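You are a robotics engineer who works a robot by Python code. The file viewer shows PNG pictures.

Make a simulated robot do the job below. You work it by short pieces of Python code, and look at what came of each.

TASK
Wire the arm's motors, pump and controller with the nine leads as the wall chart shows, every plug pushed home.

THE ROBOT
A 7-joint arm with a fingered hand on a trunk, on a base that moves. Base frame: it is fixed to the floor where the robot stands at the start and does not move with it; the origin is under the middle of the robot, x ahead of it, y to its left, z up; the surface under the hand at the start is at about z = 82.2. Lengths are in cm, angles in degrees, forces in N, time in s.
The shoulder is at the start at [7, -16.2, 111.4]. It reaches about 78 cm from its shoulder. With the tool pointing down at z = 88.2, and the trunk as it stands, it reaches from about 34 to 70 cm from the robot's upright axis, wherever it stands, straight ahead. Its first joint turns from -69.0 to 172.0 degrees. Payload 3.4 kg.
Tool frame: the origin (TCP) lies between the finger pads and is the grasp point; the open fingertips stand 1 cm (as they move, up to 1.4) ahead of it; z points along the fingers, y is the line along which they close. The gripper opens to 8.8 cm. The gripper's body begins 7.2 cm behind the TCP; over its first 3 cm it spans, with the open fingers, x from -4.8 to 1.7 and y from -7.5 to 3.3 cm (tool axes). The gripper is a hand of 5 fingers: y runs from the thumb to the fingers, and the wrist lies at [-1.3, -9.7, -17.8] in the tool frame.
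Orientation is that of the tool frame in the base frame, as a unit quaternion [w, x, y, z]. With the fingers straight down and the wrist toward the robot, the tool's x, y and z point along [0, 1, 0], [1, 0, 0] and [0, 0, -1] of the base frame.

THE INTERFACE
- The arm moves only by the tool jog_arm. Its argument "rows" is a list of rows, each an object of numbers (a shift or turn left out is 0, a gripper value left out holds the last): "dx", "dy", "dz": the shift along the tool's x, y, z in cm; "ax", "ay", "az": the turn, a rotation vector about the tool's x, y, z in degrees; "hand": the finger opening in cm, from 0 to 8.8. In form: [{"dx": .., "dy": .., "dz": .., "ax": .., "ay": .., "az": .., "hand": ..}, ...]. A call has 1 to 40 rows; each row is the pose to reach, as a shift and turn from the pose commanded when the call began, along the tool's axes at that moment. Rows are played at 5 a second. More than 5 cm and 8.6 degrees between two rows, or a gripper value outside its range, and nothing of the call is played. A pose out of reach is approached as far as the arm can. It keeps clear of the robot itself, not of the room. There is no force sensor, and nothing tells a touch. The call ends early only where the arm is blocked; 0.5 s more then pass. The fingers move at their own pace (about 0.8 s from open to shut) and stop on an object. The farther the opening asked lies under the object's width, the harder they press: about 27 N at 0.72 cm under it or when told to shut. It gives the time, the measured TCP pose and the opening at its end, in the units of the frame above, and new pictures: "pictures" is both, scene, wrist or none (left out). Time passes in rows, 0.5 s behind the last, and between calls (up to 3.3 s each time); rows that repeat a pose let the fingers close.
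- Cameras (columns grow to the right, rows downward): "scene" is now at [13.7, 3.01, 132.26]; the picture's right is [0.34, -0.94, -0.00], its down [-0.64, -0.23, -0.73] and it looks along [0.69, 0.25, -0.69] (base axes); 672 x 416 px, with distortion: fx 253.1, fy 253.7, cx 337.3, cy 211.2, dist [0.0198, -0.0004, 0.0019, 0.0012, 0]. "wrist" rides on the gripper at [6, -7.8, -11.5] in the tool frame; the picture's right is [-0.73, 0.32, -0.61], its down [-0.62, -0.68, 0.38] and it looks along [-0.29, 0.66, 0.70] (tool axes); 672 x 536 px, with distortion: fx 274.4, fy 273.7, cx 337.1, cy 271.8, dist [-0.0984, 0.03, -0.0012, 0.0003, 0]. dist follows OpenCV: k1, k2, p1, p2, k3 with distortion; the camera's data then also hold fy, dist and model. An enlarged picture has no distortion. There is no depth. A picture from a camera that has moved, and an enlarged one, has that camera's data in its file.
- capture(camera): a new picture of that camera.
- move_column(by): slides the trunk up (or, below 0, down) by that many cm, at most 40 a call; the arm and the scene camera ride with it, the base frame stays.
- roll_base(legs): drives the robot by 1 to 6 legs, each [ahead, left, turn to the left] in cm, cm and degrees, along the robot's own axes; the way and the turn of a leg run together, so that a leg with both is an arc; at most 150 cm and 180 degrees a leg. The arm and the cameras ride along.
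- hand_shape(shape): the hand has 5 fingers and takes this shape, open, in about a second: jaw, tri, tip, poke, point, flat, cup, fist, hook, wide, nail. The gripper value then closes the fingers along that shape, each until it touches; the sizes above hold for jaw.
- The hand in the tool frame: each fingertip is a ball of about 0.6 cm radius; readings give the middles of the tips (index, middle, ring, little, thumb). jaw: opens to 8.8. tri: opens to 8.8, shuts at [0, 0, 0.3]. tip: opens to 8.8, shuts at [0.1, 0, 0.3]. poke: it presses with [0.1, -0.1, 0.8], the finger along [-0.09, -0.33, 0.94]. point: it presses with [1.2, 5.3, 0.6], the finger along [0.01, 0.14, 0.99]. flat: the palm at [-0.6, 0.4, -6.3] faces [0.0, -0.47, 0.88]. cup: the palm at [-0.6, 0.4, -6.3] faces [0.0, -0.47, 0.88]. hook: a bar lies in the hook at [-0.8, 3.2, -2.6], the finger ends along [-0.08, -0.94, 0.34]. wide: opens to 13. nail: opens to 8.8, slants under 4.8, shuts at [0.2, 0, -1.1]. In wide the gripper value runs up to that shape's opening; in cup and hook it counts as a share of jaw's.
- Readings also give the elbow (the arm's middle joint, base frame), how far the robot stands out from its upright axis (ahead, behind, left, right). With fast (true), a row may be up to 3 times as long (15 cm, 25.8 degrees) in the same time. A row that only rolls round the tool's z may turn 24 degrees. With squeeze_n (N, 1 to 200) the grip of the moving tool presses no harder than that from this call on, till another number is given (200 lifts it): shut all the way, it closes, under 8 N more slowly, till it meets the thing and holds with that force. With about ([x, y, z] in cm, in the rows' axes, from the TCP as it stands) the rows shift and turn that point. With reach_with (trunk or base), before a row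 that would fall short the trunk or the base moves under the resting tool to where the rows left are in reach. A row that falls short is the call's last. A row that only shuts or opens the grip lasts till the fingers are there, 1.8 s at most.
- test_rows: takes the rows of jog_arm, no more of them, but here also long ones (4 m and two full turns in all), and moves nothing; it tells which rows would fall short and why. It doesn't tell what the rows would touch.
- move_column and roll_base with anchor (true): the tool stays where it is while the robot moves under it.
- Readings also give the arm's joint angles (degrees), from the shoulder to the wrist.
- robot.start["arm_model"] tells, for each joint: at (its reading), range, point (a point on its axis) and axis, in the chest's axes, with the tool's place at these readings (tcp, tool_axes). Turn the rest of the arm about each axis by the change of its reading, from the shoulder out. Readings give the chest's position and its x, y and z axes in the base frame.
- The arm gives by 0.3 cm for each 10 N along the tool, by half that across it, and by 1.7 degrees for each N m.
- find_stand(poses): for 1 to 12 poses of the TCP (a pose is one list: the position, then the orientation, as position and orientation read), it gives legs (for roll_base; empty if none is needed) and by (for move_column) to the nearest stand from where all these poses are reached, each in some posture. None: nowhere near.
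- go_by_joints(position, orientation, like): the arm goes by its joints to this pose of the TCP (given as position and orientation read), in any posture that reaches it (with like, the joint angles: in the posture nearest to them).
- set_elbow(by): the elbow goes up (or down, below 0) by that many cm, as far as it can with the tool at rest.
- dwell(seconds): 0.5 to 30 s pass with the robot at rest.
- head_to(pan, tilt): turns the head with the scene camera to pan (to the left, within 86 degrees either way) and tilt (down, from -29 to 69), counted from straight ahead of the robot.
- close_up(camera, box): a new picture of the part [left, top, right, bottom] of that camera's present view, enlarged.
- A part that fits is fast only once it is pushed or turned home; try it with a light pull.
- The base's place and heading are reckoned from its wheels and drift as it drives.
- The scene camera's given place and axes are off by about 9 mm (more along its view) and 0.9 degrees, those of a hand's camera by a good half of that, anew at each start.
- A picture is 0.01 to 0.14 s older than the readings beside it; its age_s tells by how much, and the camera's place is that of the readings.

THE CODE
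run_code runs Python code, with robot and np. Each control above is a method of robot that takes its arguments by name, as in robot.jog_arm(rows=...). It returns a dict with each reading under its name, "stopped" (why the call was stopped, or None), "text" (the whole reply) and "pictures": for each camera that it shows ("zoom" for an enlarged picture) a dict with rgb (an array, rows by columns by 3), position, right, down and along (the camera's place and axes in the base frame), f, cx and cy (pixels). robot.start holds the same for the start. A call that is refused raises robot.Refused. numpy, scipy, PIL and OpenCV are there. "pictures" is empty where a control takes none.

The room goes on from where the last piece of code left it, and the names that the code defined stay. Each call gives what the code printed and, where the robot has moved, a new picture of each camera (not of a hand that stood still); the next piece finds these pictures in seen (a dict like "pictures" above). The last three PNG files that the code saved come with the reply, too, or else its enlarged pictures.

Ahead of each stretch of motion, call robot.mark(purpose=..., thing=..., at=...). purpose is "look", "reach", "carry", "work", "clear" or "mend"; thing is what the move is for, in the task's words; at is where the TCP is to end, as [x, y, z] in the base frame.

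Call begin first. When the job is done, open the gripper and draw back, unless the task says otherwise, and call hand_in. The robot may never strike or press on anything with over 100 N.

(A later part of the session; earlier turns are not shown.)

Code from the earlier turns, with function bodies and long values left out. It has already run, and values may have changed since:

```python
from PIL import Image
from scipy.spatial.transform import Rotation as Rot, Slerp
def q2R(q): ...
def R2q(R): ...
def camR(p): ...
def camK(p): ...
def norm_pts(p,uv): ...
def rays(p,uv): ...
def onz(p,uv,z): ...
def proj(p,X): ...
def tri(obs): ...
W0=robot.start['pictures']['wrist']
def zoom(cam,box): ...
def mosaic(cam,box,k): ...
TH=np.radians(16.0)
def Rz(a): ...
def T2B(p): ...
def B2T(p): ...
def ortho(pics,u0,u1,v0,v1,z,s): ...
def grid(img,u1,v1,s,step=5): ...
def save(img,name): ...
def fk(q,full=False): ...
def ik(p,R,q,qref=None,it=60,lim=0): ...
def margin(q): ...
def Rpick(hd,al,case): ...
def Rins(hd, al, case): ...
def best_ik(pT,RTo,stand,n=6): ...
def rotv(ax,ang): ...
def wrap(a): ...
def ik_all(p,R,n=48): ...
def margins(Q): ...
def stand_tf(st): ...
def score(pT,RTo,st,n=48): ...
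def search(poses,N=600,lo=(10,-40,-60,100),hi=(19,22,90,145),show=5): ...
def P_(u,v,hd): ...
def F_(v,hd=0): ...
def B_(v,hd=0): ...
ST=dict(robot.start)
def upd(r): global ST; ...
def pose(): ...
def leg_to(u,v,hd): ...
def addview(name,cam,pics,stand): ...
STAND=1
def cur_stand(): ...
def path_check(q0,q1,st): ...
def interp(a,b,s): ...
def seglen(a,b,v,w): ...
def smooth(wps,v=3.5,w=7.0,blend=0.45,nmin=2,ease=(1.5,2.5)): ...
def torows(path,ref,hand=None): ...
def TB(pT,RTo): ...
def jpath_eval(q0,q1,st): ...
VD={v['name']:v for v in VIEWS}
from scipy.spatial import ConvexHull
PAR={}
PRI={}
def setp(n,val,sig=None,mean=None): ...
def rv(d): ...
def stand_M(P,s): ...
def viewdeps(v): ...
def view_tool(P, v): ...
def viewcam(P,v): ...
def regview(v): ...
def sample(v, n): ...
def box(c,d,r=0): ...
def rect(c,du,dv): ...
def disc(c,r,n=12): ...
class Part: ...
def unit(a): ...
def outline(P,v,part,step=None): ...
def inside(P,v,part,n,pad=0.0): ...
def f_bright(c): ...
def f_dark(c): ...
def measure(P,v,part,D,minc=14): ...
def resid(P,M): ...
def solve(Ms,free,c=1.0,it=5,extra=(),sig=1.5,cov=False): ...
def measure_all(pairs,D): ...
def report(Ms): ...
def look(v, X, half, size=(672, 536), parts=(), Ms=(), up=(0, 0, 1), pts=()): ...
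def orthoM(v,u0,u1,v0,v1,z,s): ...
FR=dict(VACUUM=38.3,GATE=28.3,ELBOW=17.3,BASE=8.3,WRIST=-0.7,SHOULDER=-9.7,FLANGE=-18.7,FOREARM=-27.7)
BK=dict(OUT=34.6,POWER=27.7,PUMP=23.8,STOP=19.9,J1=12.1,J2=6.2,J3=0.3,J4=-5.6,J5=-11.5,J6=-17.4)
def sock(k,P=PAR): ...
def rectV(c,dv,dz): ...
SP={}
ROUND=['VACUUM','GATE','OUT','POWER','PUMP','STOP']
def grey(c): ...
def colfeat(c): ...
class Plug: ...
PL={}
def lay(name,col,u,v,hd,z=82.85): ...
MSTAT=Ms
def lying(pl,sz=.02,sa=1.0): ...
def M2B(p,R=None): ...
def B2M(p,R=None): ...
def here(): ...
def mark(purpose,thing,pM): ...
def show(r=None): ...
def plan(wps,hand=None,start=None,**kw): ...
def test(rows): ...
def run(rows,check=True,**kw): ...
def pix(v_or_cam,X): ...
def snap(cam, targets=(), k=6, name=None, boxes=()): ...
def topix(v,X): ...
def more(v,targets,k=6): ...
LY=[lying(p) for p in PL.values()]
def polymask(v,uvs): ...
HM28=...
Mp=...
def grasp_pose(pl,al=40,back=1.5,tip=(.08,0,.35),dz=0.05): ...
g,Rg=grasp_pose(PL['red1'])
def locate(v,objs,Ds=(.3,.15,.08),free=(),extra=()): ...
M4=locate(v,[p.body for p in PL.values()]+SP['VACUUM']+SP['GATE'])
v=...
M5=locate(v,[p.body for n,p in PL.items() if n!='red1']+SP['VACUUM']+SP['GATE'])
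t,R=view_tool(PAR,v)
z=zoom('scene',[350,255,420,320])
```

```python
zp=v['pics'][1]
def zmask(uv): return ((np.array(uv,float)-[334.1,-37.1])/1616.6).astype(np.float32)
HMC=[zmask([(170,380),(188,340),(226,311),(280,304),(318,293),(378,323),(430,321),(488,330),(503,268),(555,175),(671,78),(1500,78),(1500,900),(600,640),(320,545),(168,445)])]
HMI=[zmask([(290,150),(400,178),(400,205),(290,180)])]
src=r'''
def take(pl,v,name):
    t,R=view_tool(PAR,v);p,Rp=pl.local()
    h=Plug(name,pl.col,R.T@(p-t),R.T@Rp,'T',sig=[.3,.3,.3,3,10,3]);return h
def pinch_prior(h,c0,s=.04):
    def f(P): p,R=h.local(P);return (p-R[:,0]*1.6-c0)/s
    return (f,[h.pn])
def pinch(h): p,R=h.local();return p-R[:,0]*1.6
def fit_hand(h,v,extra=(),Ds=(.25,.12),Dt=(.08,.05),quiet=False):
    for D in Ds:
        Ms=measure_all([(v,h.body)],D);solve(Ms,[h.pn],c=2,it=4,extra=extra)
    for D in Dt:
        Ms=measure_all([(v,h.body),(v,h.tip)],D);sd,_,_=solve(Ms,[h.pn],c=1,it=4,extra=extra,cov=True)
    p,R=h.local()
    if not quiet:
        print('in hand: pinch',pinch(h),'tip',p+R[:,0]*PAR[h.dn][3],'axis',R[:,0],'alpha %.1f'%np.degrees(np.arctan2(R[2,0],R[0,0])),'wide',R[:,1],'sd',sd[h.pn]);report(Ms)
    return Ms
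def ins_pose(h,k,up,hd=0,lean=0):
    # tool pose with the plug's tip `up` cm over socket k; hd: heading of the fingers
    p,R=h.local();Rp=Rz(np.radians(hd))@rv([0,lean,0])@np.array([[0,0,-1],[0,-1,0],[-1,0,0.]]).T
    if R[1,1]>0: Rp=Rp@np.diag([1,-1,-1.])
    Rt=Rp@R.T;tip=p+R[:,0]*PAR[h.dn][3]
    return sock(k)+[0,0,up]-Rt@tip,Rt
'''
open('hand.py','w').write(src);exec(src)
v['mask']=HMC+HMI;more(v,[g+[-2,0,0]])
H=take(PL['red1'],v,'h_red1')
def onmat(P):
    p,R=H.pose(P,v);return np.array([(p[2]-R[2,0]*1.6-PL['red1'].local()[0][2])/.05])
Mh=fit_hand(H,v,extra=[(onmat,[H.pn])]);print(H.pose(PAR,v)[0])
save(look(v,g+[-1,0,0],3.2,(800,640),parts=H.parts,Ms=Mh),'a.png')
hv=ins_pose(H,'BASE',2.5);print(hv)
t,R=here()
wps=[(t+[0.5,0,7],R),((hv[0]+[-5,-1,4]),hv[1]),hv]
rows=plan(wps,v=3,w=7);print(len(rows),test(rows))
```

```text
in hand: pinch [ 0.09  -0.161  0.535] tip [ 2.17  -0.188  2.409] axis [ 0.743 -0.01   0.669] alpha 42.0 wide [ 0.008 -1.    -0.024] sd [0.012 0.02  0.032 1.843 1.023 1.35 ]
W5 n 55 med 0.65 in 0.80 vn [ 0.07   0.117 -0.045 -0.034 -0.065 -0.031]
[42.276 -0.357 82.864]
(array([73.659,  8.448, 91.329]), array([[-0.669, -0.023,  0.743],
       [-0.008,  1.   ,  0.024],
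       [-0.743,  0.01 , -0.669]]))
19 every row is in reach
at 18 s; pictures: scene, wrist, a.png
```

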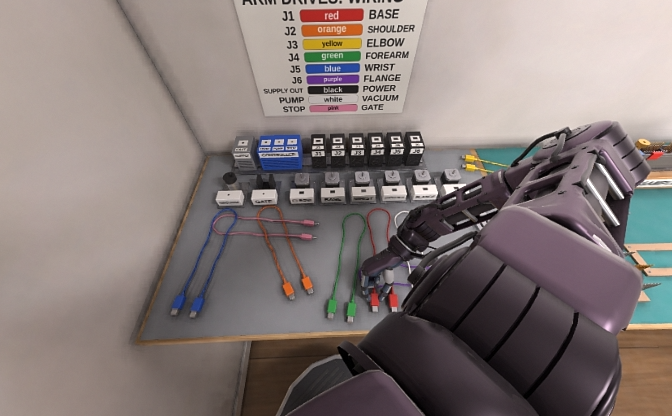

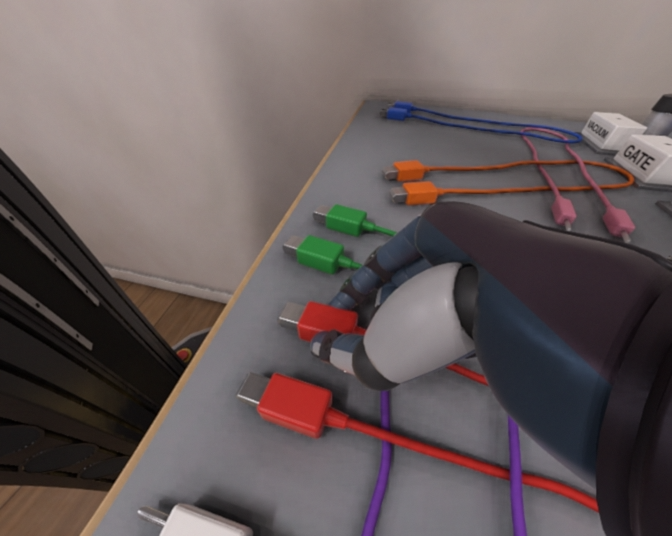

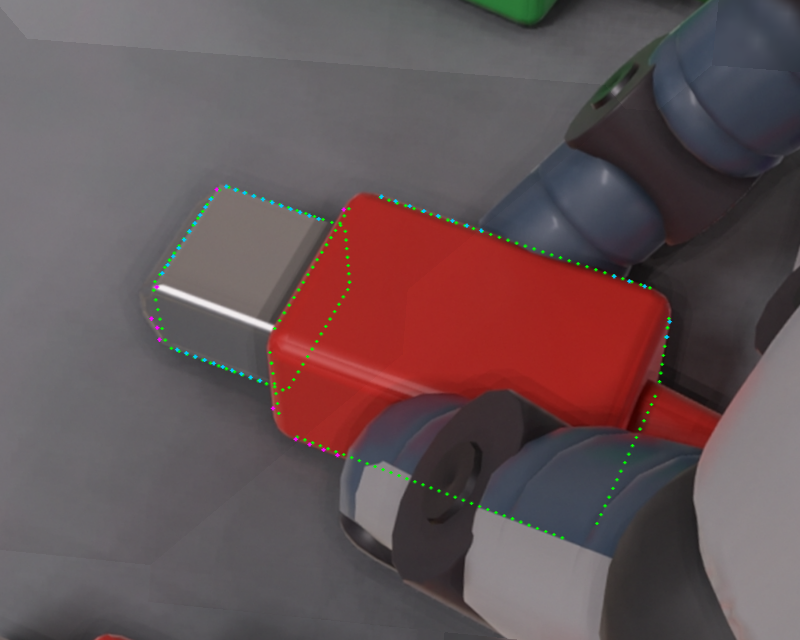

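```python
mark('carry','red lead, plug for BASE',hv[0])
run(rows,check=False)
```

```text
t 23.0 M [73.673  8.488 91.37 ] w 1.4 q [-64.8, 114.9, 8.2, 110.5, -43.6, -36.8, 86.8] chest z 123.56 tips [0.08, 1.25, 0.31] [0.12, -1.27, 0.16]
at 23 s; pictures: scene, wrist
```

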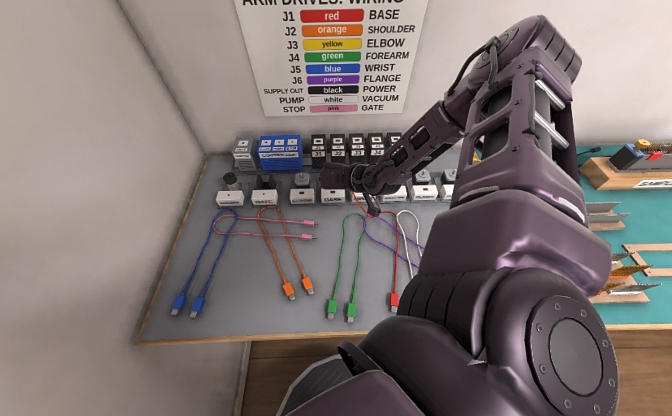

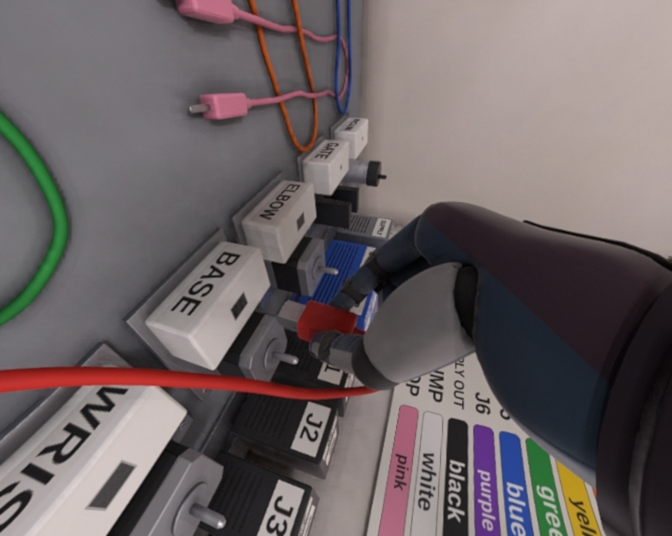

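```python
t,R=here();tipM=t+R@np.array([2.2,0,2.4])
v=snap('wrist',[t+R@np.array([.8,0,1.1]),sock('BASE'),sock('BASE')+[-1,3,-1.5],sock('BASE')+[-1,-3,-1.5],sock('ELBOW')+[-1,0,-1],sock('GATE'),sock('J2')+[-4,0,-1],sock('J3')+[-4,0,-1],sock('WRIST')],name='W6');show()
v['mask']=HMC+HMI+[polymask(v,HM28[8:])]
vis=SP['BASE']+SP['ELBOW']+SP['GATE']+SP['VACUUM']+SP['WRIST']+SP['J2'][3:]+SP['J3'][3:]
M6=locate(v,vis)
s=snap('scene',[[60,-5,83],[48,-10,83],[74,8,88]],k=4,name='S6')
save(look(v,sock('BASE')+[0,0,1.5],5.5,(1000,800),parts=H.parts,Ms=M6),'a.png')
save(grid(orthoM(s,36,80,-25,25,82.8,16),80,25,16),'b.png')
```

```text
t 23.0 M [73.673  8.488 91.37 ] w 1.4 q [-64.8, 114.9, 8.2, 110.5, -43.6, -36.8, 86.8] chest z 123.56 tips [0.08, 1.25, 0.31] [0.12, -1.27, 0.16]
W6 n 332 med 0.60 in 0.90 vn [0.067 0.116 0.006 0.039 0.023 0.001]
at 23 s; pictures: a.png, b.png
```

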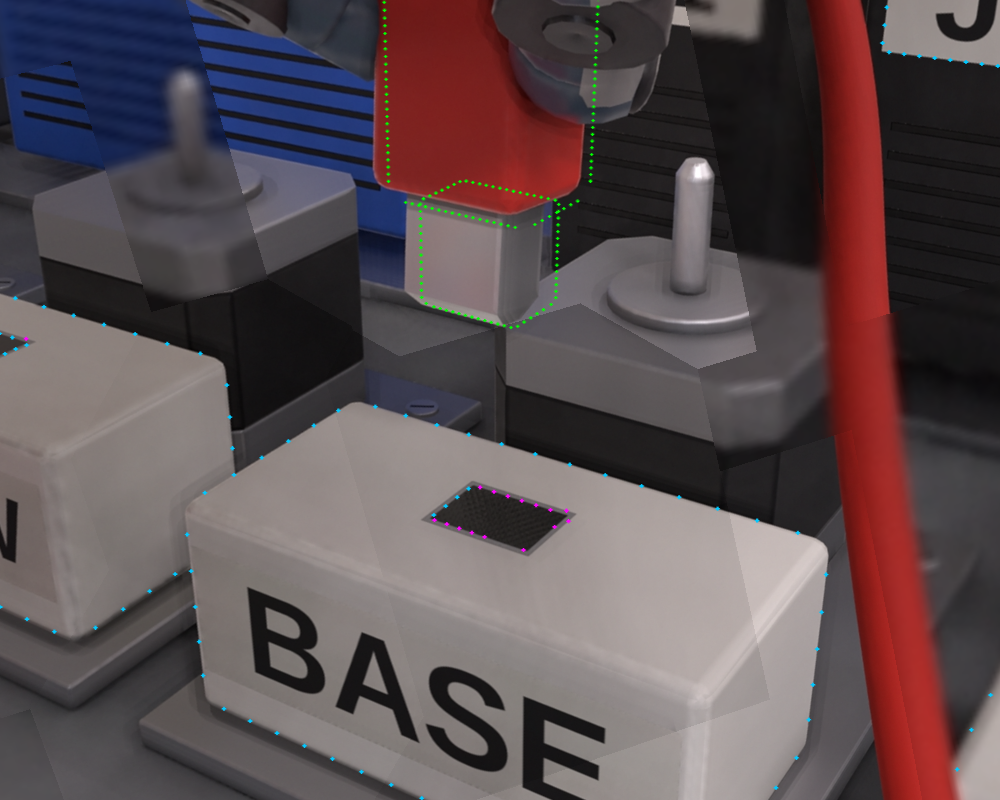

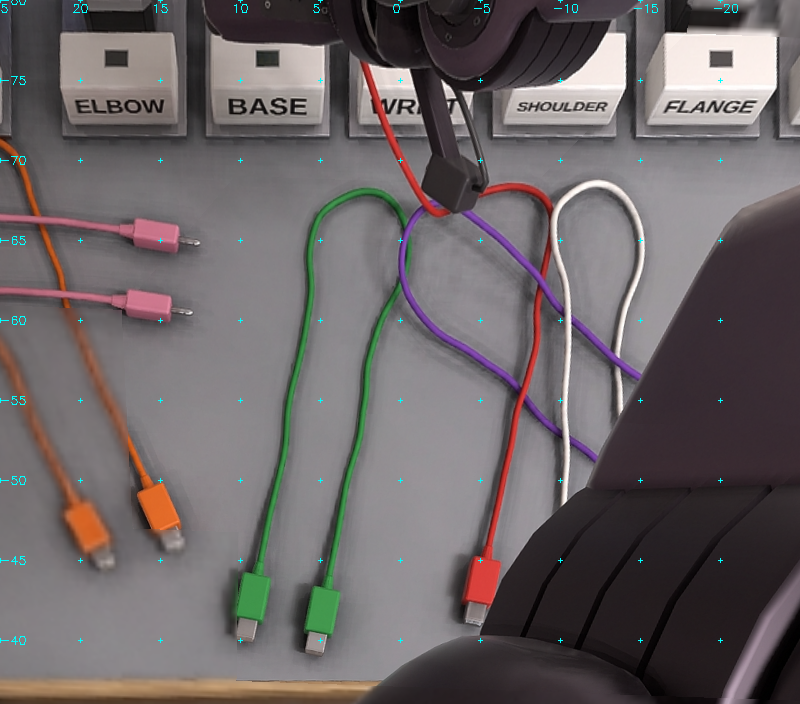

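```python
more(v,[t+R@np.array([2.,0,2.2])])
save(look(v,t+R@np.array([1.5,0,1.6]),1.8,(800,800)),'a.png')
save(orthoM(v,72.8,75.2,6.8,9.8,sock('BASE')[2],250),'b.png')
save(orthoM(v,72.8,75.2,-2.2,.8,sock('BASE')[2],250),'c.png')
```

```text
at 23 s; pictures: a.png, b.png, c.png
```

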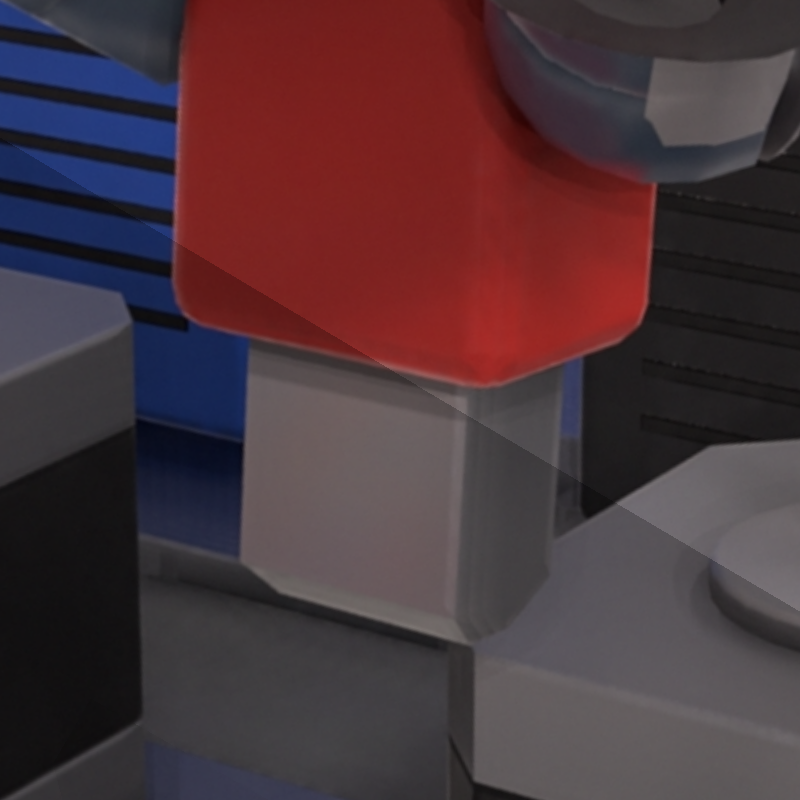

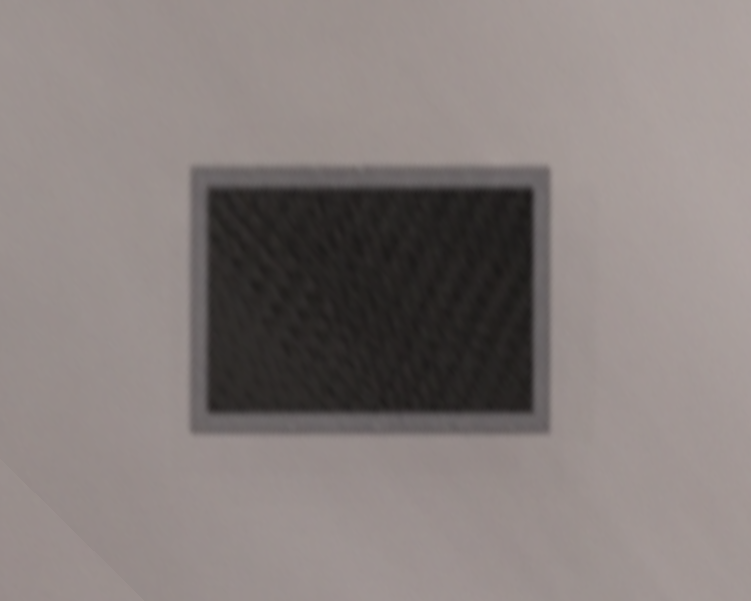

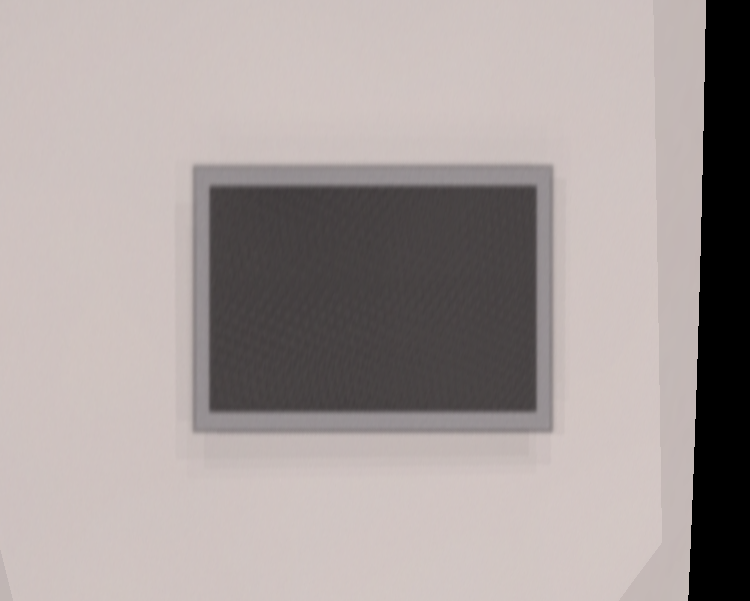

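```python
s_=open('parts.py').read()
s_=s_.replace("return s.W(P,v,np.vstack([rectV([0,0,0],w,h),rectV([l-c,0,0],w,h),rectV([l,0,0],w-2*c,h-2*c)])),0",
"i,r=P['fil'][2:];return s.W(P,v,np.vstack([rectV([0,0,0],w-2*r,h-2*r),rectV([l-c-.4*r,0,0],w-2*r,h-2*r),rectV([l-r,0,0],w-2*i-.8*r,h-2*i-.8*r)])),r")
open('parts.py','w').write(s_)
Plug.tipfn=(lambda ns:(exec(s_[s_.index('class Plug'):],globals(),ns),ns['Plug'].tipfn)[1])({})
setp('fil',[.18,.15,.14,.07],[.03,.03,.03,.02]);setp('d_rect',[2.78,1.78,1.37,1.25,1.2,.8],[.03,.03,.03,.1,.005,.005])
for p in list(PL.values())+[H]: p.tip.fn=p.tipfn
def f_logdark(c): return -80*np.log(np.maximum(c.mean(-1),1)+15)
setp('slotin',[.9,1.3,0.],[.02,.02,.02])
NEAR={}
for k in SP:
    L=list(SP[k])
    if k not in ROUND:
        L[0]=Part(k+'.in',['rows','s_'+k,'slotin'],lambda P,v,k=k:(rect(sock(k,P)+[0,0,P['slotin'][2]],*P['slotin'][:2]),0),f_logdark,step=.1);L[0].ok=lambda i,o:grey(o)&grey(i)&(i.mean(-1)<0.62*o.mean(-1))
    NEAR[k]=L
SP_,SP=SP,SP
H5=H;H=Plug('h_red1b','red',*H5.local(),'T',sig=[.3,.3,.3,3,10,3])
W6=VD['W6'];Mh6=fit_hand(H,W6,extra=[(pinch_prior(H,pinch(H5),.1))])
vis=NEAR['BASE']+NEAR['ELBOW']+NEAR['GATE']+NEAR['VACUUM']+NEAR['WRIST']+NEAR['J2'][3:]+NEAR['J3'][3:]
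MKEEP=MSTAT+Mp+M4+M5
def tie(P): return (H.local(P)[0]-H.local(P)[1][:,0]*1.6-H5.local(P)[0]+H5.local(P)[1][:,0]*1.6)/.08
def onmat5(P):
    p,R=H5.pose(P,VD['W5']);return np.array([(p[2]-R[2,0]*1.6-P['ztab'][0]-.7)/.05])
for D in (.08,.05):
    M6=measure_all([(W6,p) for p in vis+H.parts],D);M5h=measure_all([(VD['W5'],p) for p in H5.parts],D)
    sd,_,_=solve(MKEEP+M6+M5h,list(PAR),c=1,it=3,extra=LY+[(tie,[H.pn,H5.pn]),(onmat5,[H5.pn,'ztab']+viewdeps(VD['W5']))],cov=True)
report(MKEEP+M6)
for n in PAR:
    if n[:2] in('he','ro','zt','d_','fi','st','sl','fb'): print(n,PAR[n],sd[n])
print(pinch(H5),pinch(H),H.local()[1],sd[H.pn])
save(look(W6,sock('BASE')+[0,0,3],4,(900,900),parts=H.parts,Ms=M6),'a.png')
```

```text
in hand: pinch [ 0.048 -0.154  0.318] tip [ 2.356 -0.231  1.989] axis [ 0.81  -0.027  0.586] alpha 35.9 wide [ 0.002 -0.999 -0.049] sd [0.011 0.021 0.036 1.726 1.089 1.084]
W6 n 49 med 0.52 in 0.96 vn [0.067 0.116 0.006 0.039 0.023 0.001]
S0 n 1902 med 0.08 in 0.98 vn [ 0.02  -0.009  0.009  0.015  0.019 -0.013]
W0 n 2020 med 0.11 in 1.00 vn [-0.008  0.004  0.038 -0.09   0.029 -0.031]
S1 n 1625 med 0.07 in 0.99 vn [ 0.003 -0.012  0.007  0.001  0.012  0.02 ]
S1b n 1460 med 0.09 in 1.00 vn [-0.016  0.012 -0.014 -0.007 -0.006  0.015]
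W1 n 1214 med 0.12 in 0.98 vn [-0.005 -0.02  -0.015 -0.014  0.03   0.031]
W2 n 212 med 0.09 in 1.00 vn [-0.075 -0.077  0.078  0.076  0.014 -0.006]
W3 n 342 med 0.16 in 0.99 vn [ 0.    -0.033 -0.038  0.014 -0.001 -0.028]
W4 n 393 med 0.19 in 0.98 vn [ 0.044  0.06  -0.027 -0.009 -0.055 -0.038]
W5 n 373 med 0.17 in 0.97 vn [ 0.035  0.061 -0.02  -0.004 -0.065 -0.033]
W6 n 414 med 0.19 in 0.96 vn [ 0.005  0.008 -0.021 -0.014  0.037 -0.023]
he_wrist [-0.184  0.264  0.745  0.317  0.379  0.014] [0.04  0.06  0.049 0.053 0.063 0.064]
he_scene [ 0.855 -0.403  0.918 -0.515 -0.376 -0.244] [0.081 0.082 0.063 0.104 0.101 0.102]
st0 [-0.226  0.72   0.28 ] [0.076 0.102 0.118]
st1 [-0.426  0.704  0.866] [0.042 0.099 0.068]
rows [85.585 89.801 91.179] [0.044 0.021 0.052]
slot [0.962 1.36 ] [0.01  0.011]
fbox [ 3.381  6.763  2.893  0.135 -0.02  -0.044] [0.021 0.013 0.017 0.031 0.007 0.01 ]
fil [0.172 0.15  0.136 0.049] [0.013 0.018 0.022 0.009]
d_black [2.8  1.4  1.3  1.4  0.35 0.35] [0.3 0.3 0.3 0.3 0.3 0.3]
ztab [82.226] [0.041]
d_rect [2.775 1.772 1.348 1.16  1.202 0.801] [0.009 0.006 0.012 0.02  0.005 0.005]
d_pin [2.779 1.157 1.188 1.4   0.35  0.35 ] [0.03  0.016 0.022 0.03  0.005 0.005]
slotin [0.898 1.304 0.008] [0.007 0.007 0.006]
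[ 0.091 -0.203  0.494] [ 0.105 -0.159  0.371] [[ 0.796  0.017  0.605]
 [-0.014 -0.999  0.046]
 [ 0.605 -0.046 -0.795]] [0.044 0.069 0.06  2.079 1.565 1.106]
at 23 s; pictures: a.png
```

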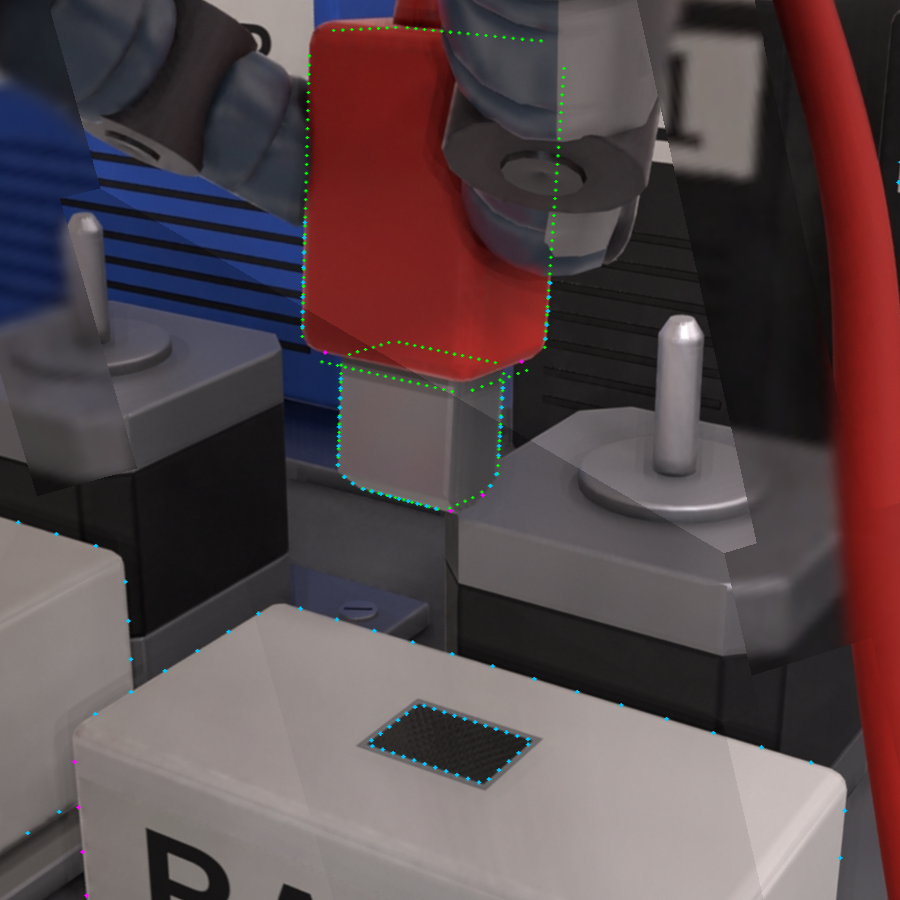

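```python
s_=open('fit.py').read()
a=s_.index('def outline');b=s_.index('def inside')
s_=s_[:a]+'''def outline(P,v,part,step=None):
    o,R=viewcam(P,v);X,r=part.fn(P,v);Xc=(X-o)@R
    if (Xc[:,2]<1).any(): return None
    n=Xc[:,:2]/Xc[:,2:]
    if np.abs(n.mean(0)).max()>1.8: return None
    try: h=ConvexHull(n,qhull_options='QJ').vertices
    except Exception: return None
    I=[];J=[];Pt=[];N=[];T=[];E=[];step=step or part.step;nns=[]
    for i,j in zip(h,np.roll(h,-1)):
        e=Xc[j]-Xc[i];nn=np.cross(e,Xc[i]);Lp=np.linalg.norm(nn)/np.linalg.norm(Xc[i]);nn=unit(nn+1e-12)
        t2=unit(n[j]-n[i]+1e-12);n2=np.array([t2[1],-t2[0]])
        if nn[:2]@n2<0: nn=-nn
        nns.append(nn)
        if Lp<0.04: continue
        k=max(1,int(Lp/step))
        for s in (np.arange(k)+0.5)/k:
            x=Xc[i]+e*s+nn*r;I.append(i);J.append(j);Pt.append(x);N.append(n2);T.append(t2*min(Lp/k*0.4,0.08)/x[2]);E.append(np.zeros(3))
    if r>0.1:
        for i,n0,n1 in zip(h,np.roll(nns,1,0),nns):
            ang=np.arccos(np.clip(n0@n1,-1,1));k=int(ang*r/step+.3)
            for s in (np.arange(k)+.5)/max(k,1):
                nn=unit(n0*np.sin((1-s)*ang)+n1*np.sin(s*ang));x=Xc[i]+nn*r;n2=unit(nn[:2])
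                I.append(i);J.append(i);Pt.append(x);N.append(n2);T.append(np.array([-n2[1],n2[0]])*.015/x[2]);E.append(unit(np.cross(nn,Xc[i])))
    if not I: return None
    Pt=np.array(Pt);return dict(I=np.array(I),J=np.array(J),n=Pt[:,:2]/Pt[:,2:],z=Pt[:,2],N=np.array(N),T=np.array(T),E=np.array(E))
'''+s_[b:]
s_=s_.replace("for h in list(part.hide)+v.get('hide',[]):","for h in list(part.hide(P,v) if callable(part.hide) else part.hide)+v.get('hide',[]):")
s_=s_.replace("J=ol['J'][keep],","J=ol['J'][keep],E=ol['E'][keep],").replace("np.cross(B-A,M['ray'])","np.cross(B-A+M.get('E',0),M['ray'])")
open('fit.py','w').write(s_);exec(s_[s_.index('def outline'):])
s_=open('parts.py').read()
s_=s_.replace("s.body.hide=[s.tip,s.neck];","s.body.hide=s.hiders;").replace("    def tipfn(s,P,v):","""    def hiders(s,P,v):
        p,R=s.pose(P,v);x=(viewcam(P,v)[0]-p)@R[:,0]
        return ([s.tip] if x>-.3 else [])+([s.neck] if x<-P[s.dn][0]+.3 else [])
    def tipfn(s,P,v):""").replace("f,step=0.12)","f,step=0.08)").replace("None,step=0.08)","None,step=0.06)")
open('parts.py','w').write(s_);exec(s_[s_.index('class Plug'):])
for p in list(PL.values())+[H,H5]: p.__class__=Plug;p.body.hide=p.hiders;p.tip.fn=p.tipfn;p.body.step=.08;p.tip.step=.06
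HBIG=[(364,338),(372,320),(392,296),(380,283),(415,212),(440,200),(520,218),(671,250),(671,536),(600,536),(600,500),(490,400),(475,360),(395,392),(370,392),(352,375)]
HMB=[norm_pts(W0,HBIG).astype(np.float32)]
W6['mask']=VD['W5']['mask']=HMC+HMI+HMB
for D in (.1,.05):
    M6=measure_all([(W6,p) for p in vis+H.parts],D);M5h=measure_all([(VD['W5'],p) for p in H5.parts],D)
    sd,C,ix=solve(MKEEP+M6+M5h,list(PAR),c=1,it=3,extra=LY+[(tie,[H.pn,H5.pn]),(onmat5,[H5.pn,'ztab']+viewdeps(VD['W5']))],cov=True)
report(M6+M5h)
for n in PAR:
    if n[:2] in('he','ro','zt','d_','fi','st','sl','fb'): print(n,PAR[n],sd[n])
print(pinch(H5),pinch(H),H.local()[1],sd[H.pn])
save(np.hstack([look(W6,sock('BASE')+[0,0,4.3],2.2,(600,700),Ms=M6),look(VD['W5'],g+[-1,0,0],2.8,(700,700),Ms=M5h)]),'a.png')
```

```text
W6 n 466 med 0.23 in 0.94 vn [ 0.004  0.008 -0.02  -0.015  0.037 -0.024]
W5 n 98 med 0.41 in 0.94 vn [ 0.035  0.062 -0.021 -0.002 -0.065 -0.033]
he_wrist [-0.184  0.265  0.746  0.319  0.379  0.015] [0.04  0.06  0.049 0.053 0.063 0.064]
he_scene [ 0.855 -0.403  0.918 -0.515 -0.376 -0.244] [0.081 0.082 0.063 0.104 0.101 0.102]
st0 [-0.226  0.72   0.281] [0.076 0.102 0.118]
st1 [-0.426  0.704  0.866] [0.042 0.099 0.068]
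rows [85.585 89.801 91.179] [0.044 0.021 0.052]
slot [0.962 1.36 ] [0.01  0.011]
fbox [ 3.381  6.763  2.893  0.135 -0.02  -0.044] [0.021 0.013 0.017 0.031 0.007 0.01 ]
fil [0.174 0.153 0.15  0.05 ] [0.011 0.015 0.021 0.009]
d_black [2.8  1.4  1.3  1.4  0.35 0.35] [0.3 0.3 0.3 0.3 0.3 0.3]
ztab [82.225] [0.041]
d_rect [2.775 1.773 1.349 1.197 1.202 0.8  ] [0.007 0.006 0.011 0.014 0.005 0.005]
d_pin [2.779 1.158 1.189 1.4   0.35  0.35 ] [0.03  0.016 0.022 0.03  0.005 0.005]
slotin [0.898 1.304 0.008] [0.007 0.007 0.006]
[ 0.102 -0.216  0.481] [ 0.034 -0.138  0.356] [[ 0.825  0.008  0.564]
 [-0.046 -0.996  0.081]
 [ 0.563 -0.093 -0.821]] [0.042 0.067 0.05  1.409 0.543 0.936]
at 23 s; pictures: a.png
```

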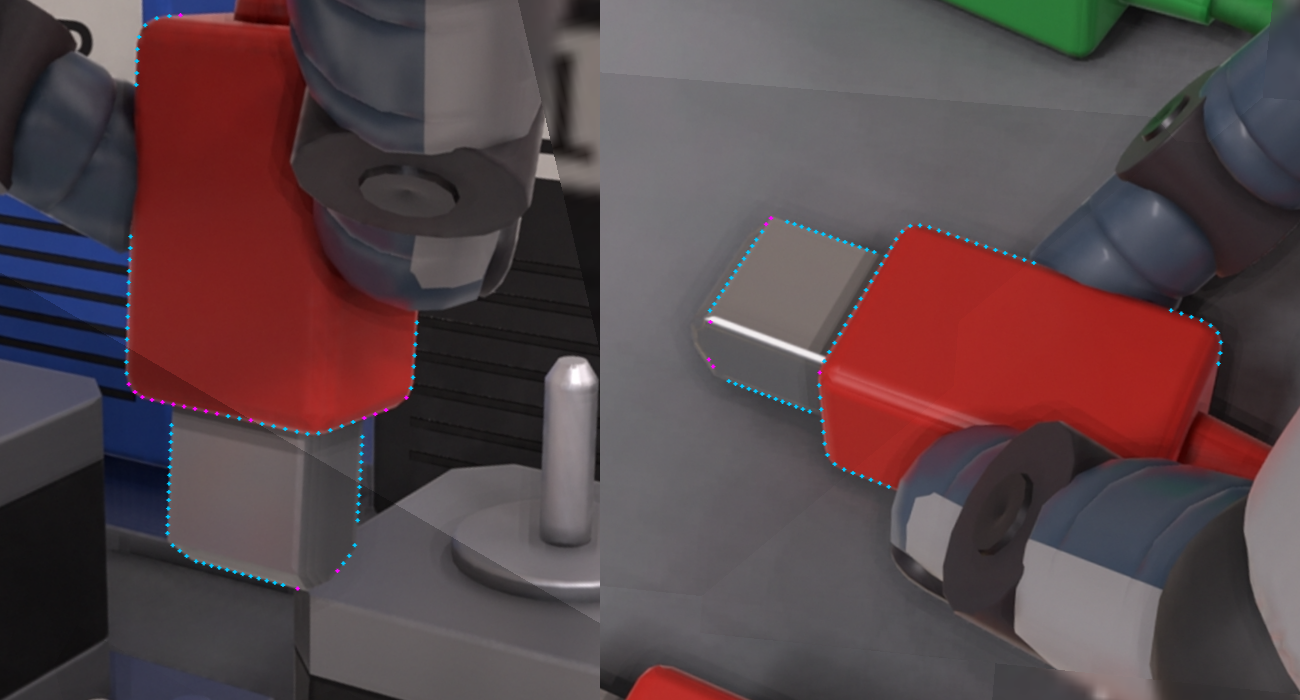

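```python
PRI['d_rect']=(np.array([2.78,1.78,1.37,1.3,1.2,.8]),np.array([.01,.01,.01,.2,.01,.01]));PRI[H.pn]=(PAR[H.pn].copy(),np.array([.3,.3,.3,5,10,5]))
for D in (.1,.05):
    Mb=measure_all([(W6,H.body)],D);solve(Mb,[H.pn],c=5,it=4)
report(Mb);print(pinch(H),H.local()[1])
PAR['d_rect'][3]=1.3
for D in (.08,.04):
    Mb=measure_all([(W6,H.body),(W6,H.tip)],D);sd,_,_=solve(Mb,[H.pn,'d_rect','fil'],c=2,it=4,cov=True)
report(Mb);print(pinch(H),H.local()[1],PAR['d_rect'],PAR['fil'],sd)
save(look(W6,sock('BASE')+[0,0,4.3],2.2,(900,1000),Ms=Mb),'a.png')
```

```text
W6 n 55 med 0.50 in 0.98 vn [ 0.004  0.008 -0.02  -0.015  0.037 -0.024]
[ 0.017 -0.137  0.352] [[ 0.8    0.011  0.601]
 [-0.017 -0.999  0.041]
 [ 0.6   -0.043 -0.799]]
W6 n 100 med 0.17 in 0.98 vn [ 0.004  0.008 -0.02  -0.015  0.037 -0.024]
[ 0.026 -0.151  0.334] [[ 0.798  0.012  0.602]
 [-0.015 -0.999  0.039]
 [ 0.602 -0.04  -0.797]] [2.772 1.784 1.374 1.247 1.207 0.801] [0.196 0.157 0.124 0.055] {'p_h_red1b': array([0.027, 0.038, 0.06 , 0.997, 0.542, 0.638]), 'd_rect': array([0.009, 0.009, 0.009, 0.017, 0.009, 0.01 ]), 'fil': array([0.016, 0.016, 0.022, 0.013])}
at 23 s; pictures: a.png
```

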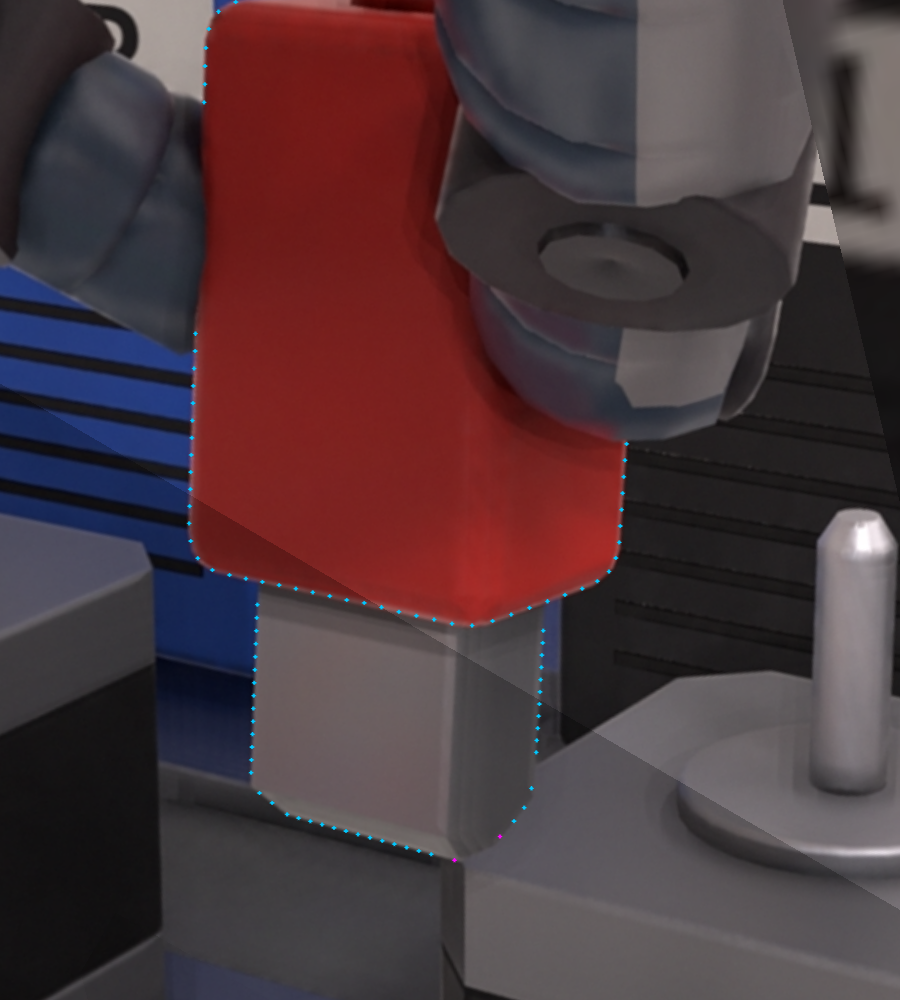

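```python
def tip_state(h,v,k):
    p,R=h.pose(PAR,v);tip=p+R[:,0]*PAR[h.dn][3]-sock(k);a=R[:,0];w=R[:,1]*np.sign(R[1,1])
    print('tip - %s'%k,tip,'lean (tip towards u,v) deg',np.degrees(a[:2]).round(1),'twist %.1f'%np.degrees(np.arctan2(-w[0],w[1])));return tip
tip_state(H,W6,'BASE')
tg=ins_pose(H,'BASE',.4)
mark('carry','red lead, plug for BASE',tg[0])
rows=plan([tg],start=view_tool(PAR,W6),v=1.2);print(rows)
run(rows)
```

```text
tip - BASE [-0.321  0.151  2.684] lean (tip towards u,v) deg [-5.1  0.3] twist -0.9
[{'dx': 0.279, 'dy': -0.032, 'dz': 0.262, 'ax': -0.082, 'ay': -0.855, 'az': -0.152}, {'dx': 1.003, 'dy': -0.114, 'dz': 0.94, 'ax': -0.294, 'ay': -3.072, 'az': -0.546}, {'dx': 1.504, 'dy': -0.172, 'dz': 1.41, 'ax': -0.441, 'ay': -4.608, 'az': -0.818}, {'dx': 1.672, 'dy': -0.191, 'dz': 1.568, 'ax': -0.49, 'ay': -5.122, 'az': -0.91}]
Traceback (most recent call last):
  File "code38", line 8, in <module>
    run(rows)
    ~~~^^^^^^
Exception: would fall short: row 2, 3, 4 (row 2: joint 1 at its end (1 is at the shoulder); short by 0.6 cm and 1.0 degrees; another posture of the arm reaches the last pose; with reach_with the robot looks for a place from which the rows are in reach)
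at 23 s; pictures: scene, wrist
```

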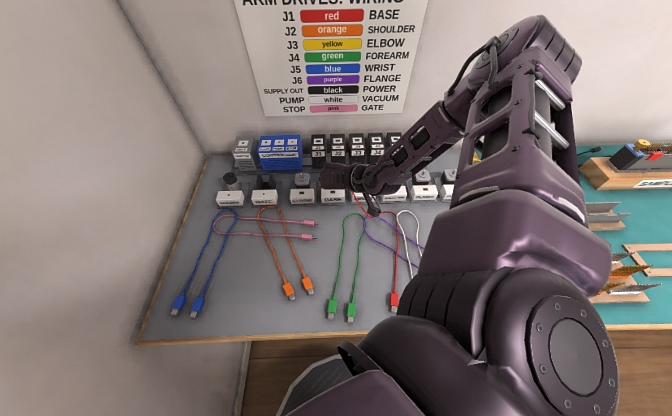

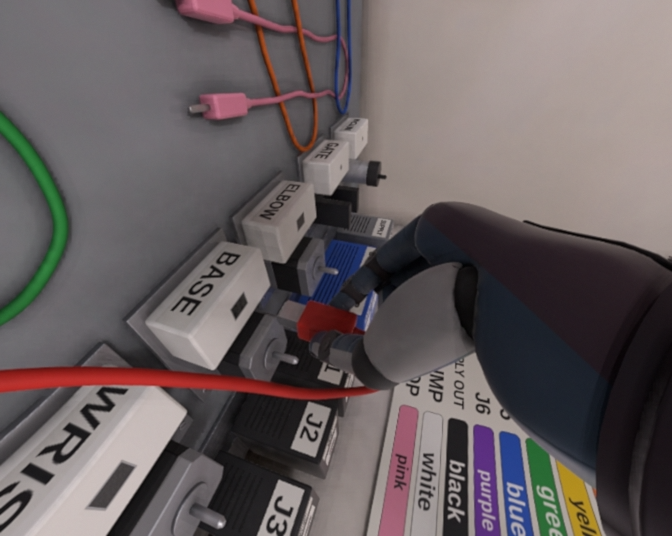

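```python
src=r'''
def nearby(k):
    ks=list(FR) if k in FR else list(BK);i=ks.index(k);return ks[max(0,i-2):i+2]
def check(h,k,pic=True,others=None,Ds=(.3,.12,.05),mask=None):
    # wrist picture: place the camera on the boxes, the plug in the hand, and give the tip's offset
    t,R=here();p,Rp=h.local();c=t+R@(p-Rp[:,0]*.8);s=sock(k)
    tg=[c,s]+([s+[-1,3,-1.5],s+[-1,-3,-1.5]] if k in FR else [s+[-3,0,-.5]])+[sock(j)+[-1.5,0,-.7] for j in nearby(k) if j!=k]
    v=snap('wrist',tg);v['mask']=mask or (HMC+HMI+HMB)
    c0=pinch(h);PRI[h.pn]=(PAR[h.pn].copy(),np.array([.3,.3,.3,3,8,3]))
    Mh=fit_hand(h,v,extra=[(pinch_prior(h,c0,.08),)][0][0:1] and [pinch_prior(h,c0,.08)],Dt=(.08,.04))
    v['hide']=[h.body,h.tip]
    Ms=locate(v,sum([NEAR[j] for j in (others or nearby(k))],[]),Ds);v['hide']=[]
    tip=tip_state(h,v,k);v['Ms']=Ms;v['Mh']=Mh
    if pic: save(look(v,s+[0,0,1.2+max(0,tip[2])/2],3.4+max(0,tip[2])/2,(672,600),Ms=Ms+Mh),'a.png')
    return v
'''
src=src.replace("[(pinch_prior(h,c0,.08),)][0][0:1] and ","")
open('check.py','w').write(src);exec(src)
v=check(H,'BASE')
s=zoom('scene',[300,165,380,215]);Image.fromarray(s['rgb']).save('b.png')
```

```text
in hand: pinch [ 0.026 -0.15   0.335] tip [ 2.296 -0.187  2.052] axis [ 0.797 -0.013  0.603] alpha 37.1 wide [ 0.012 -0.999 -0.037] sd [0.006 0.012 0.019 0.855 0.305 0.616]
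w6_ n 100 med 0.18 in 0.98 vn [0. 0. 0. 0. 0. 0.]
w6_ n 255 med 0.18 in 0.96 vn [ 0.007  0.006 -0.024  0.004  0.014  0.011]
tip - BASE [-0.313  0.157  2.679] lean (tip towards u,v) deg [-5.   0.4] twist -0.7
at 23 s; pictures: a.png, b.png
```

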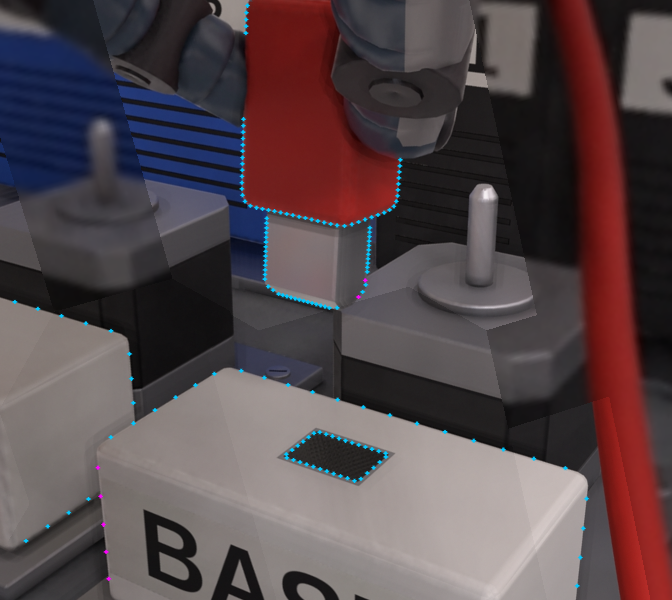

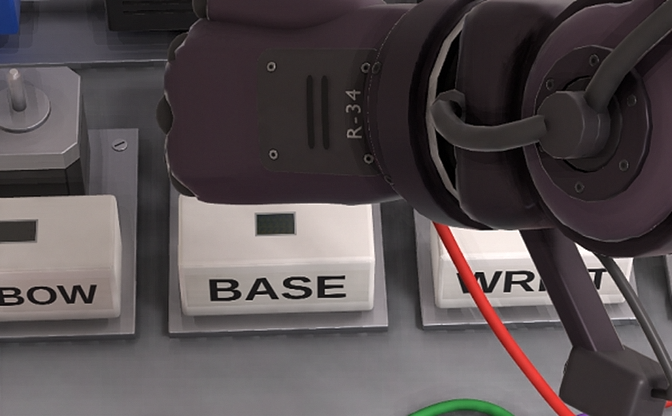

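```python
def cur_stand():
    x,y,h=ST['robot x, y, heading'];c=B2M(ST['chest position']);return (c[0],c[1],h-np.degrees(TH)-PAR['st%d'%STAND][2],c[2])
def manifold(p,R,st=None,n=48,mm=0):
    st=st or cur_stand();Rs,o=stand_tf(st);Q,E=ik_all(Rs.T@(p-o),Rs.T@R,n);m=margins(Q)
    for q,e,a in zip(Q,E,m):
        if a>mm: print(np.round(q),np.round(Rs@e+o),round(a))
print(cur_stand(),B2M(ST['elbow']))
manifold(*here())
```

```text
(np.float64(14.070029486309373), np.float64(6.330417845246564), np.float64(39.73394271974124), np.float64(123.56)) [ 57.331 -14.246 126.41 ]
[ -3.  21.  26. 110.  46. -61. -85.] [ 38. -10.  95.] 20
[ -0.  16.  30. 110.  45. -66. -90.] [38. -8. 94.] 15
[  3.  12.  34. 110.  43. -71. -95.] [38. -5. 94.] 10
[   6.    7.   38.  110.   41.  -75. -100.] [38. -2. 94.] 6
[  10.    3.   43.  110.   38.  -79. -106.] [38.  1. 94.] 2
[  89.   80. -133.  110.  -29.  -25.   58.] [ 55. -20. 122.] 14
[ 55.  82. -94. 110. -19. -23.  43.] [ 53. -21. 119.] 34
[ 18.  81. -52. 110.  -7. -21.  26.] [ 52. -22. 117.] 34
[ -1.  76. -29. 110.   6. -21.   8.] [ 51. -23. 115.] 34
[ -9.  71. -17. 110.  19. -23.  -9.] [ 49. -23. 112.] 34
[-12.  65.  -9. 110.  29. -25. -24.] [ 48. -23. 110.] 34
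[-13.  60.  -3. 110.  36. -29. -36.] [ 46. -23. 108.] 34
[-13.  54.   2. 110.  41. -33. -46.] [ 45. -22. 105.] 34
[-13.  48.   7. 110.  44. -38. -55.] [ 43. -21. 103.] 34
[-11.  43.  11. 110.  46. -42. -62.] [ 42. -19. 101.] 34
[-10.  37.  14. 110.  47. -47. -68.] [ 41. -17.  99.] 34
[ -8.  32.  18. 110.  47. -52. -74.] [ 40. -15.  98.] 29
[ -6.  27.  22. 110.  47. -57. -80.] [ 39. -13.  96.] 24
[  -3.   21.   26.  110. -134.   61.   95.] [ 38. -10.  95.] 20
[  -0.   16.   30.  110. -135.   66.   90.] [38. -8. 94.] 15
[   3.   12.   34.  110. -137.   71.   85.] [38. -5. 94.] 10
[   6.    7.   38.  110. -139.   75.   80.] [38. -2. 94.] 6
[  10.    3.   43.  110. -142.   79.   74.] [38.  1. 94.] 2
[  89.   80. -133.  110.  151.   25. -122.] [ 55. -20. 122.] 13
[  55.   82.  -94.  110.  161.   23. -137.] [ 53. -21. 119.] 3
[  -9.   71.  -17.  110. -161.   23.  171.] [ 49. -23. 112.] 1
[ -12.   65.   -9.  110. -151.   25.  156.] [ 48. -23. 110.] 13
[ -13.   60.   -3.  110. -144.   29.  144.] [ 46. -23. 108.] 20
[ -13.   54.    2.  110. -139.   33.  134.] [ 45. -22. 105.] 25
[ -13.   48.    7.  110. -136.   38.  125.] [ 43. -21. 103.] 28
[ -11.   43.   11.  110. -134.   42.  118.] [ 42. -19. 101.] 30
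[ -10.   37.   14.  110. -133.   47.  112.] [ 41. -17.  99.] 31
[  -8.   32.   18.  110. -133.   52.  106.] [ 40. -15.  98.] 29
[  -6.   27.   22.  110. -133.   57.  100.] [ 39. -13.  96.] 24
[-65. 132.  -7. 110. -47. -52. 108.] [ 60.  -7. 130.] 1
[-64. 127.  -3. 110. -47. -47. 102.] [ 59.  -9. 129.] 2
[-64. 121.   2. 110. -46. -42.  95.] [ 59. -12. 128.] 2
[-65. 115.   8. 110. -44. -38.  88.] [ 58. -14. 127.] 1
[-65. 132.  -7. 110. 133.  52. -72.] [ 60.  -7. 130.] 1
[-64. 127.  -3. 110. 133.  47. -78.] [ 59.  -9. 129.] 2
[-64. 121.   2. 110. 134.  42. -85.] [ 59. -12. 128.] 2
[-65. 115.   8. 110. 136.  38. -92.] [ 58. -14. 127.] 1
at 23 s; pictures: none, as the robot has not moved
```

```python
def sim(q,path,st,W=np.ones(7),lam=1e-3,sub=3):
    Rs,o=stand_tf(st);q=np.array(q,float);Qs=[];prev=None
    p,R=fk(q);prev=(Rs@p+o,Rs@R)
    for pt in path:
        for s in np.arange(1,sub+1)/sub:
            a,b=interp(prev,pt,s);p=Rs.T@(a-o);R=Rs.T@b
            for k in range(2):
                pp,RR,P,A=fk(q,True);e=np.r_[(p-pp)/30,Rot.from_matrix(R@RR.T).as_rotvec()];J=np.vstack([np.cross(A,pp-P).T/30,A.T])
                q=q+np.degrees(W*(J.T@np.linalg.solve((J*W)@J.T+lam**2*np.eye(6),e)))
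        prev=pt;Qs.append(q.copy())
    return np.array(Qs)
t0,R0_=view_tool(PAR,VD['W5'])
path=smooth([(t0,R0_),(t0+[0.5,0,7],R0_),((hv[0]+[-5,-1,4]),hv[1]),hv],v=3,w=7)
Qs=sim([-4.3,85.1,-56.6,106.7,-28.3,36.3,101.8],path,cur_stand());print(np.round(Qs[::2]),np.round(Qs[-1]))
Qs=sim([0.6,108.2,-57.1,128.2,-18.2,36.7,101.1],[view_tool(PAR,VD['W3']),view_tool(PAR,VD['W4'])],cur_stand(),sub=10);print(np.round(Qs))
st=list(cur_stand());st[3]=116.5;manifold(*ins_pose(H,'BASE',-1.2),st=st,n=36,mm=8)
```

```text
[[ -4.  86. -56. 108. -27.  36. 102.]
 [ -3.  97. -56. 117. -21.  34. 101.]
 [ -1. 102. -53. 122. -25.  25. 100.]
 [ -3. 105. -48. 126. -32.  14. 102.]
 [-12. 109. -39. 128. -38.   1. 103.]
 [-23. 113. -30. 130. -39. -13.  99.]
 [-32. 115. -23. 130. -38. -27.  91.]
 [-41. 115. -15. 128. -37. -39.  82.]
 [-58. 114.   2. 117. -41. -39.  83.]
 [-65. 115.   8. 111. -43. -37.  87.]] [-65. 115.   8. 111. -43. -37.  87.]
[[ -4.  90. -57. 112. -26.  36. 102.]
 [ -4.  85. -57. 106. -28.  37. 102.]]
[ -3.  21.  28. 115.  45. -62. -86.] [ 38. -10.  88.] 19
[  1.  14.  33. 115.  44. -69. -93.] [38. -7. 87.] 12
[ 60.  85. -97. 115. -20. -26.  40.] [ 53. -22. 114.] 29
[ -2.  81. -29. 115.  -5. -24.  19.] [ 51. -23. 110.] 29
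[-14.  74. -11. 115.  11. -24.  -3.] [ 49. -24. 107.] 29
[-17.  66.  -2. 115.  24. -27. -23.] [ 47. -24. 104.] 29
[-16.  58.   4. 115.  34. -32. -39.] [ 45. -23. 100.] 29
[-15.  51.   9. 115.  40. -37. -52.] [ 43. -22.  97.] 29
[-13.  43.  14. 115.  44. -43. -62.] [ 42. -20.  94.] 29
[-10.  36.  18. 115.  45. -49. -71.] [ 40. -17.  92.] 29
[ -7.  28.  23. 115.  46. -56. -79.] [ 39. -14.  90.] 25
[  -3.   21.   28.  115. -135.   62.   94.] [ 38. -10.  88.] 19
[   1.   14.   33.  115. -136.   69.   87.] [38. -7. 87.] 12
[ -17.   66.   -2.  115. -156.   27.  157.] [ 47. -24. 104.] 8
[ -16.   58.    4.  115. -146.   32.  141.] [ 45. -23. 100.] 18
[ -15.   51.    9.  115. -140.   37.  128.] [ 43. -22.  97.] 24
[ -13.   43.   14.  115. -136.   43.  118.] [ 42. -20.  94.] 28
[ -10.   36.   18.  115. -135.   49.  109.] [ 40. -17.  92.] 29
[  -7.   28.   23.  115. -134.   56.  101.] [ 39. -14.  90.] 25
[-57. 123.  -5. 115. -45. -47.  92.] [ 58. -12. 123.] 9
[-56. 115.   1. 115. -43. -41.  82.] [ 57. -15. 121.] 10
[-58. 107.   9. 115. -38. -35.  71.] [ 56. -18. 119.] 8
[-57. 123.  -5. 115. 135.  47. -88.] [ 58. -12. 123.] 9
[-56. 115.   1. 115. 137.  41. -98.] [ 57. -15. 121.] 10
[ -58.  107.    9.  115.  142.   35. -109.] [ 56. -18. 119.] 8
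at 23 s; pictures: none, as the robot has not moved
```

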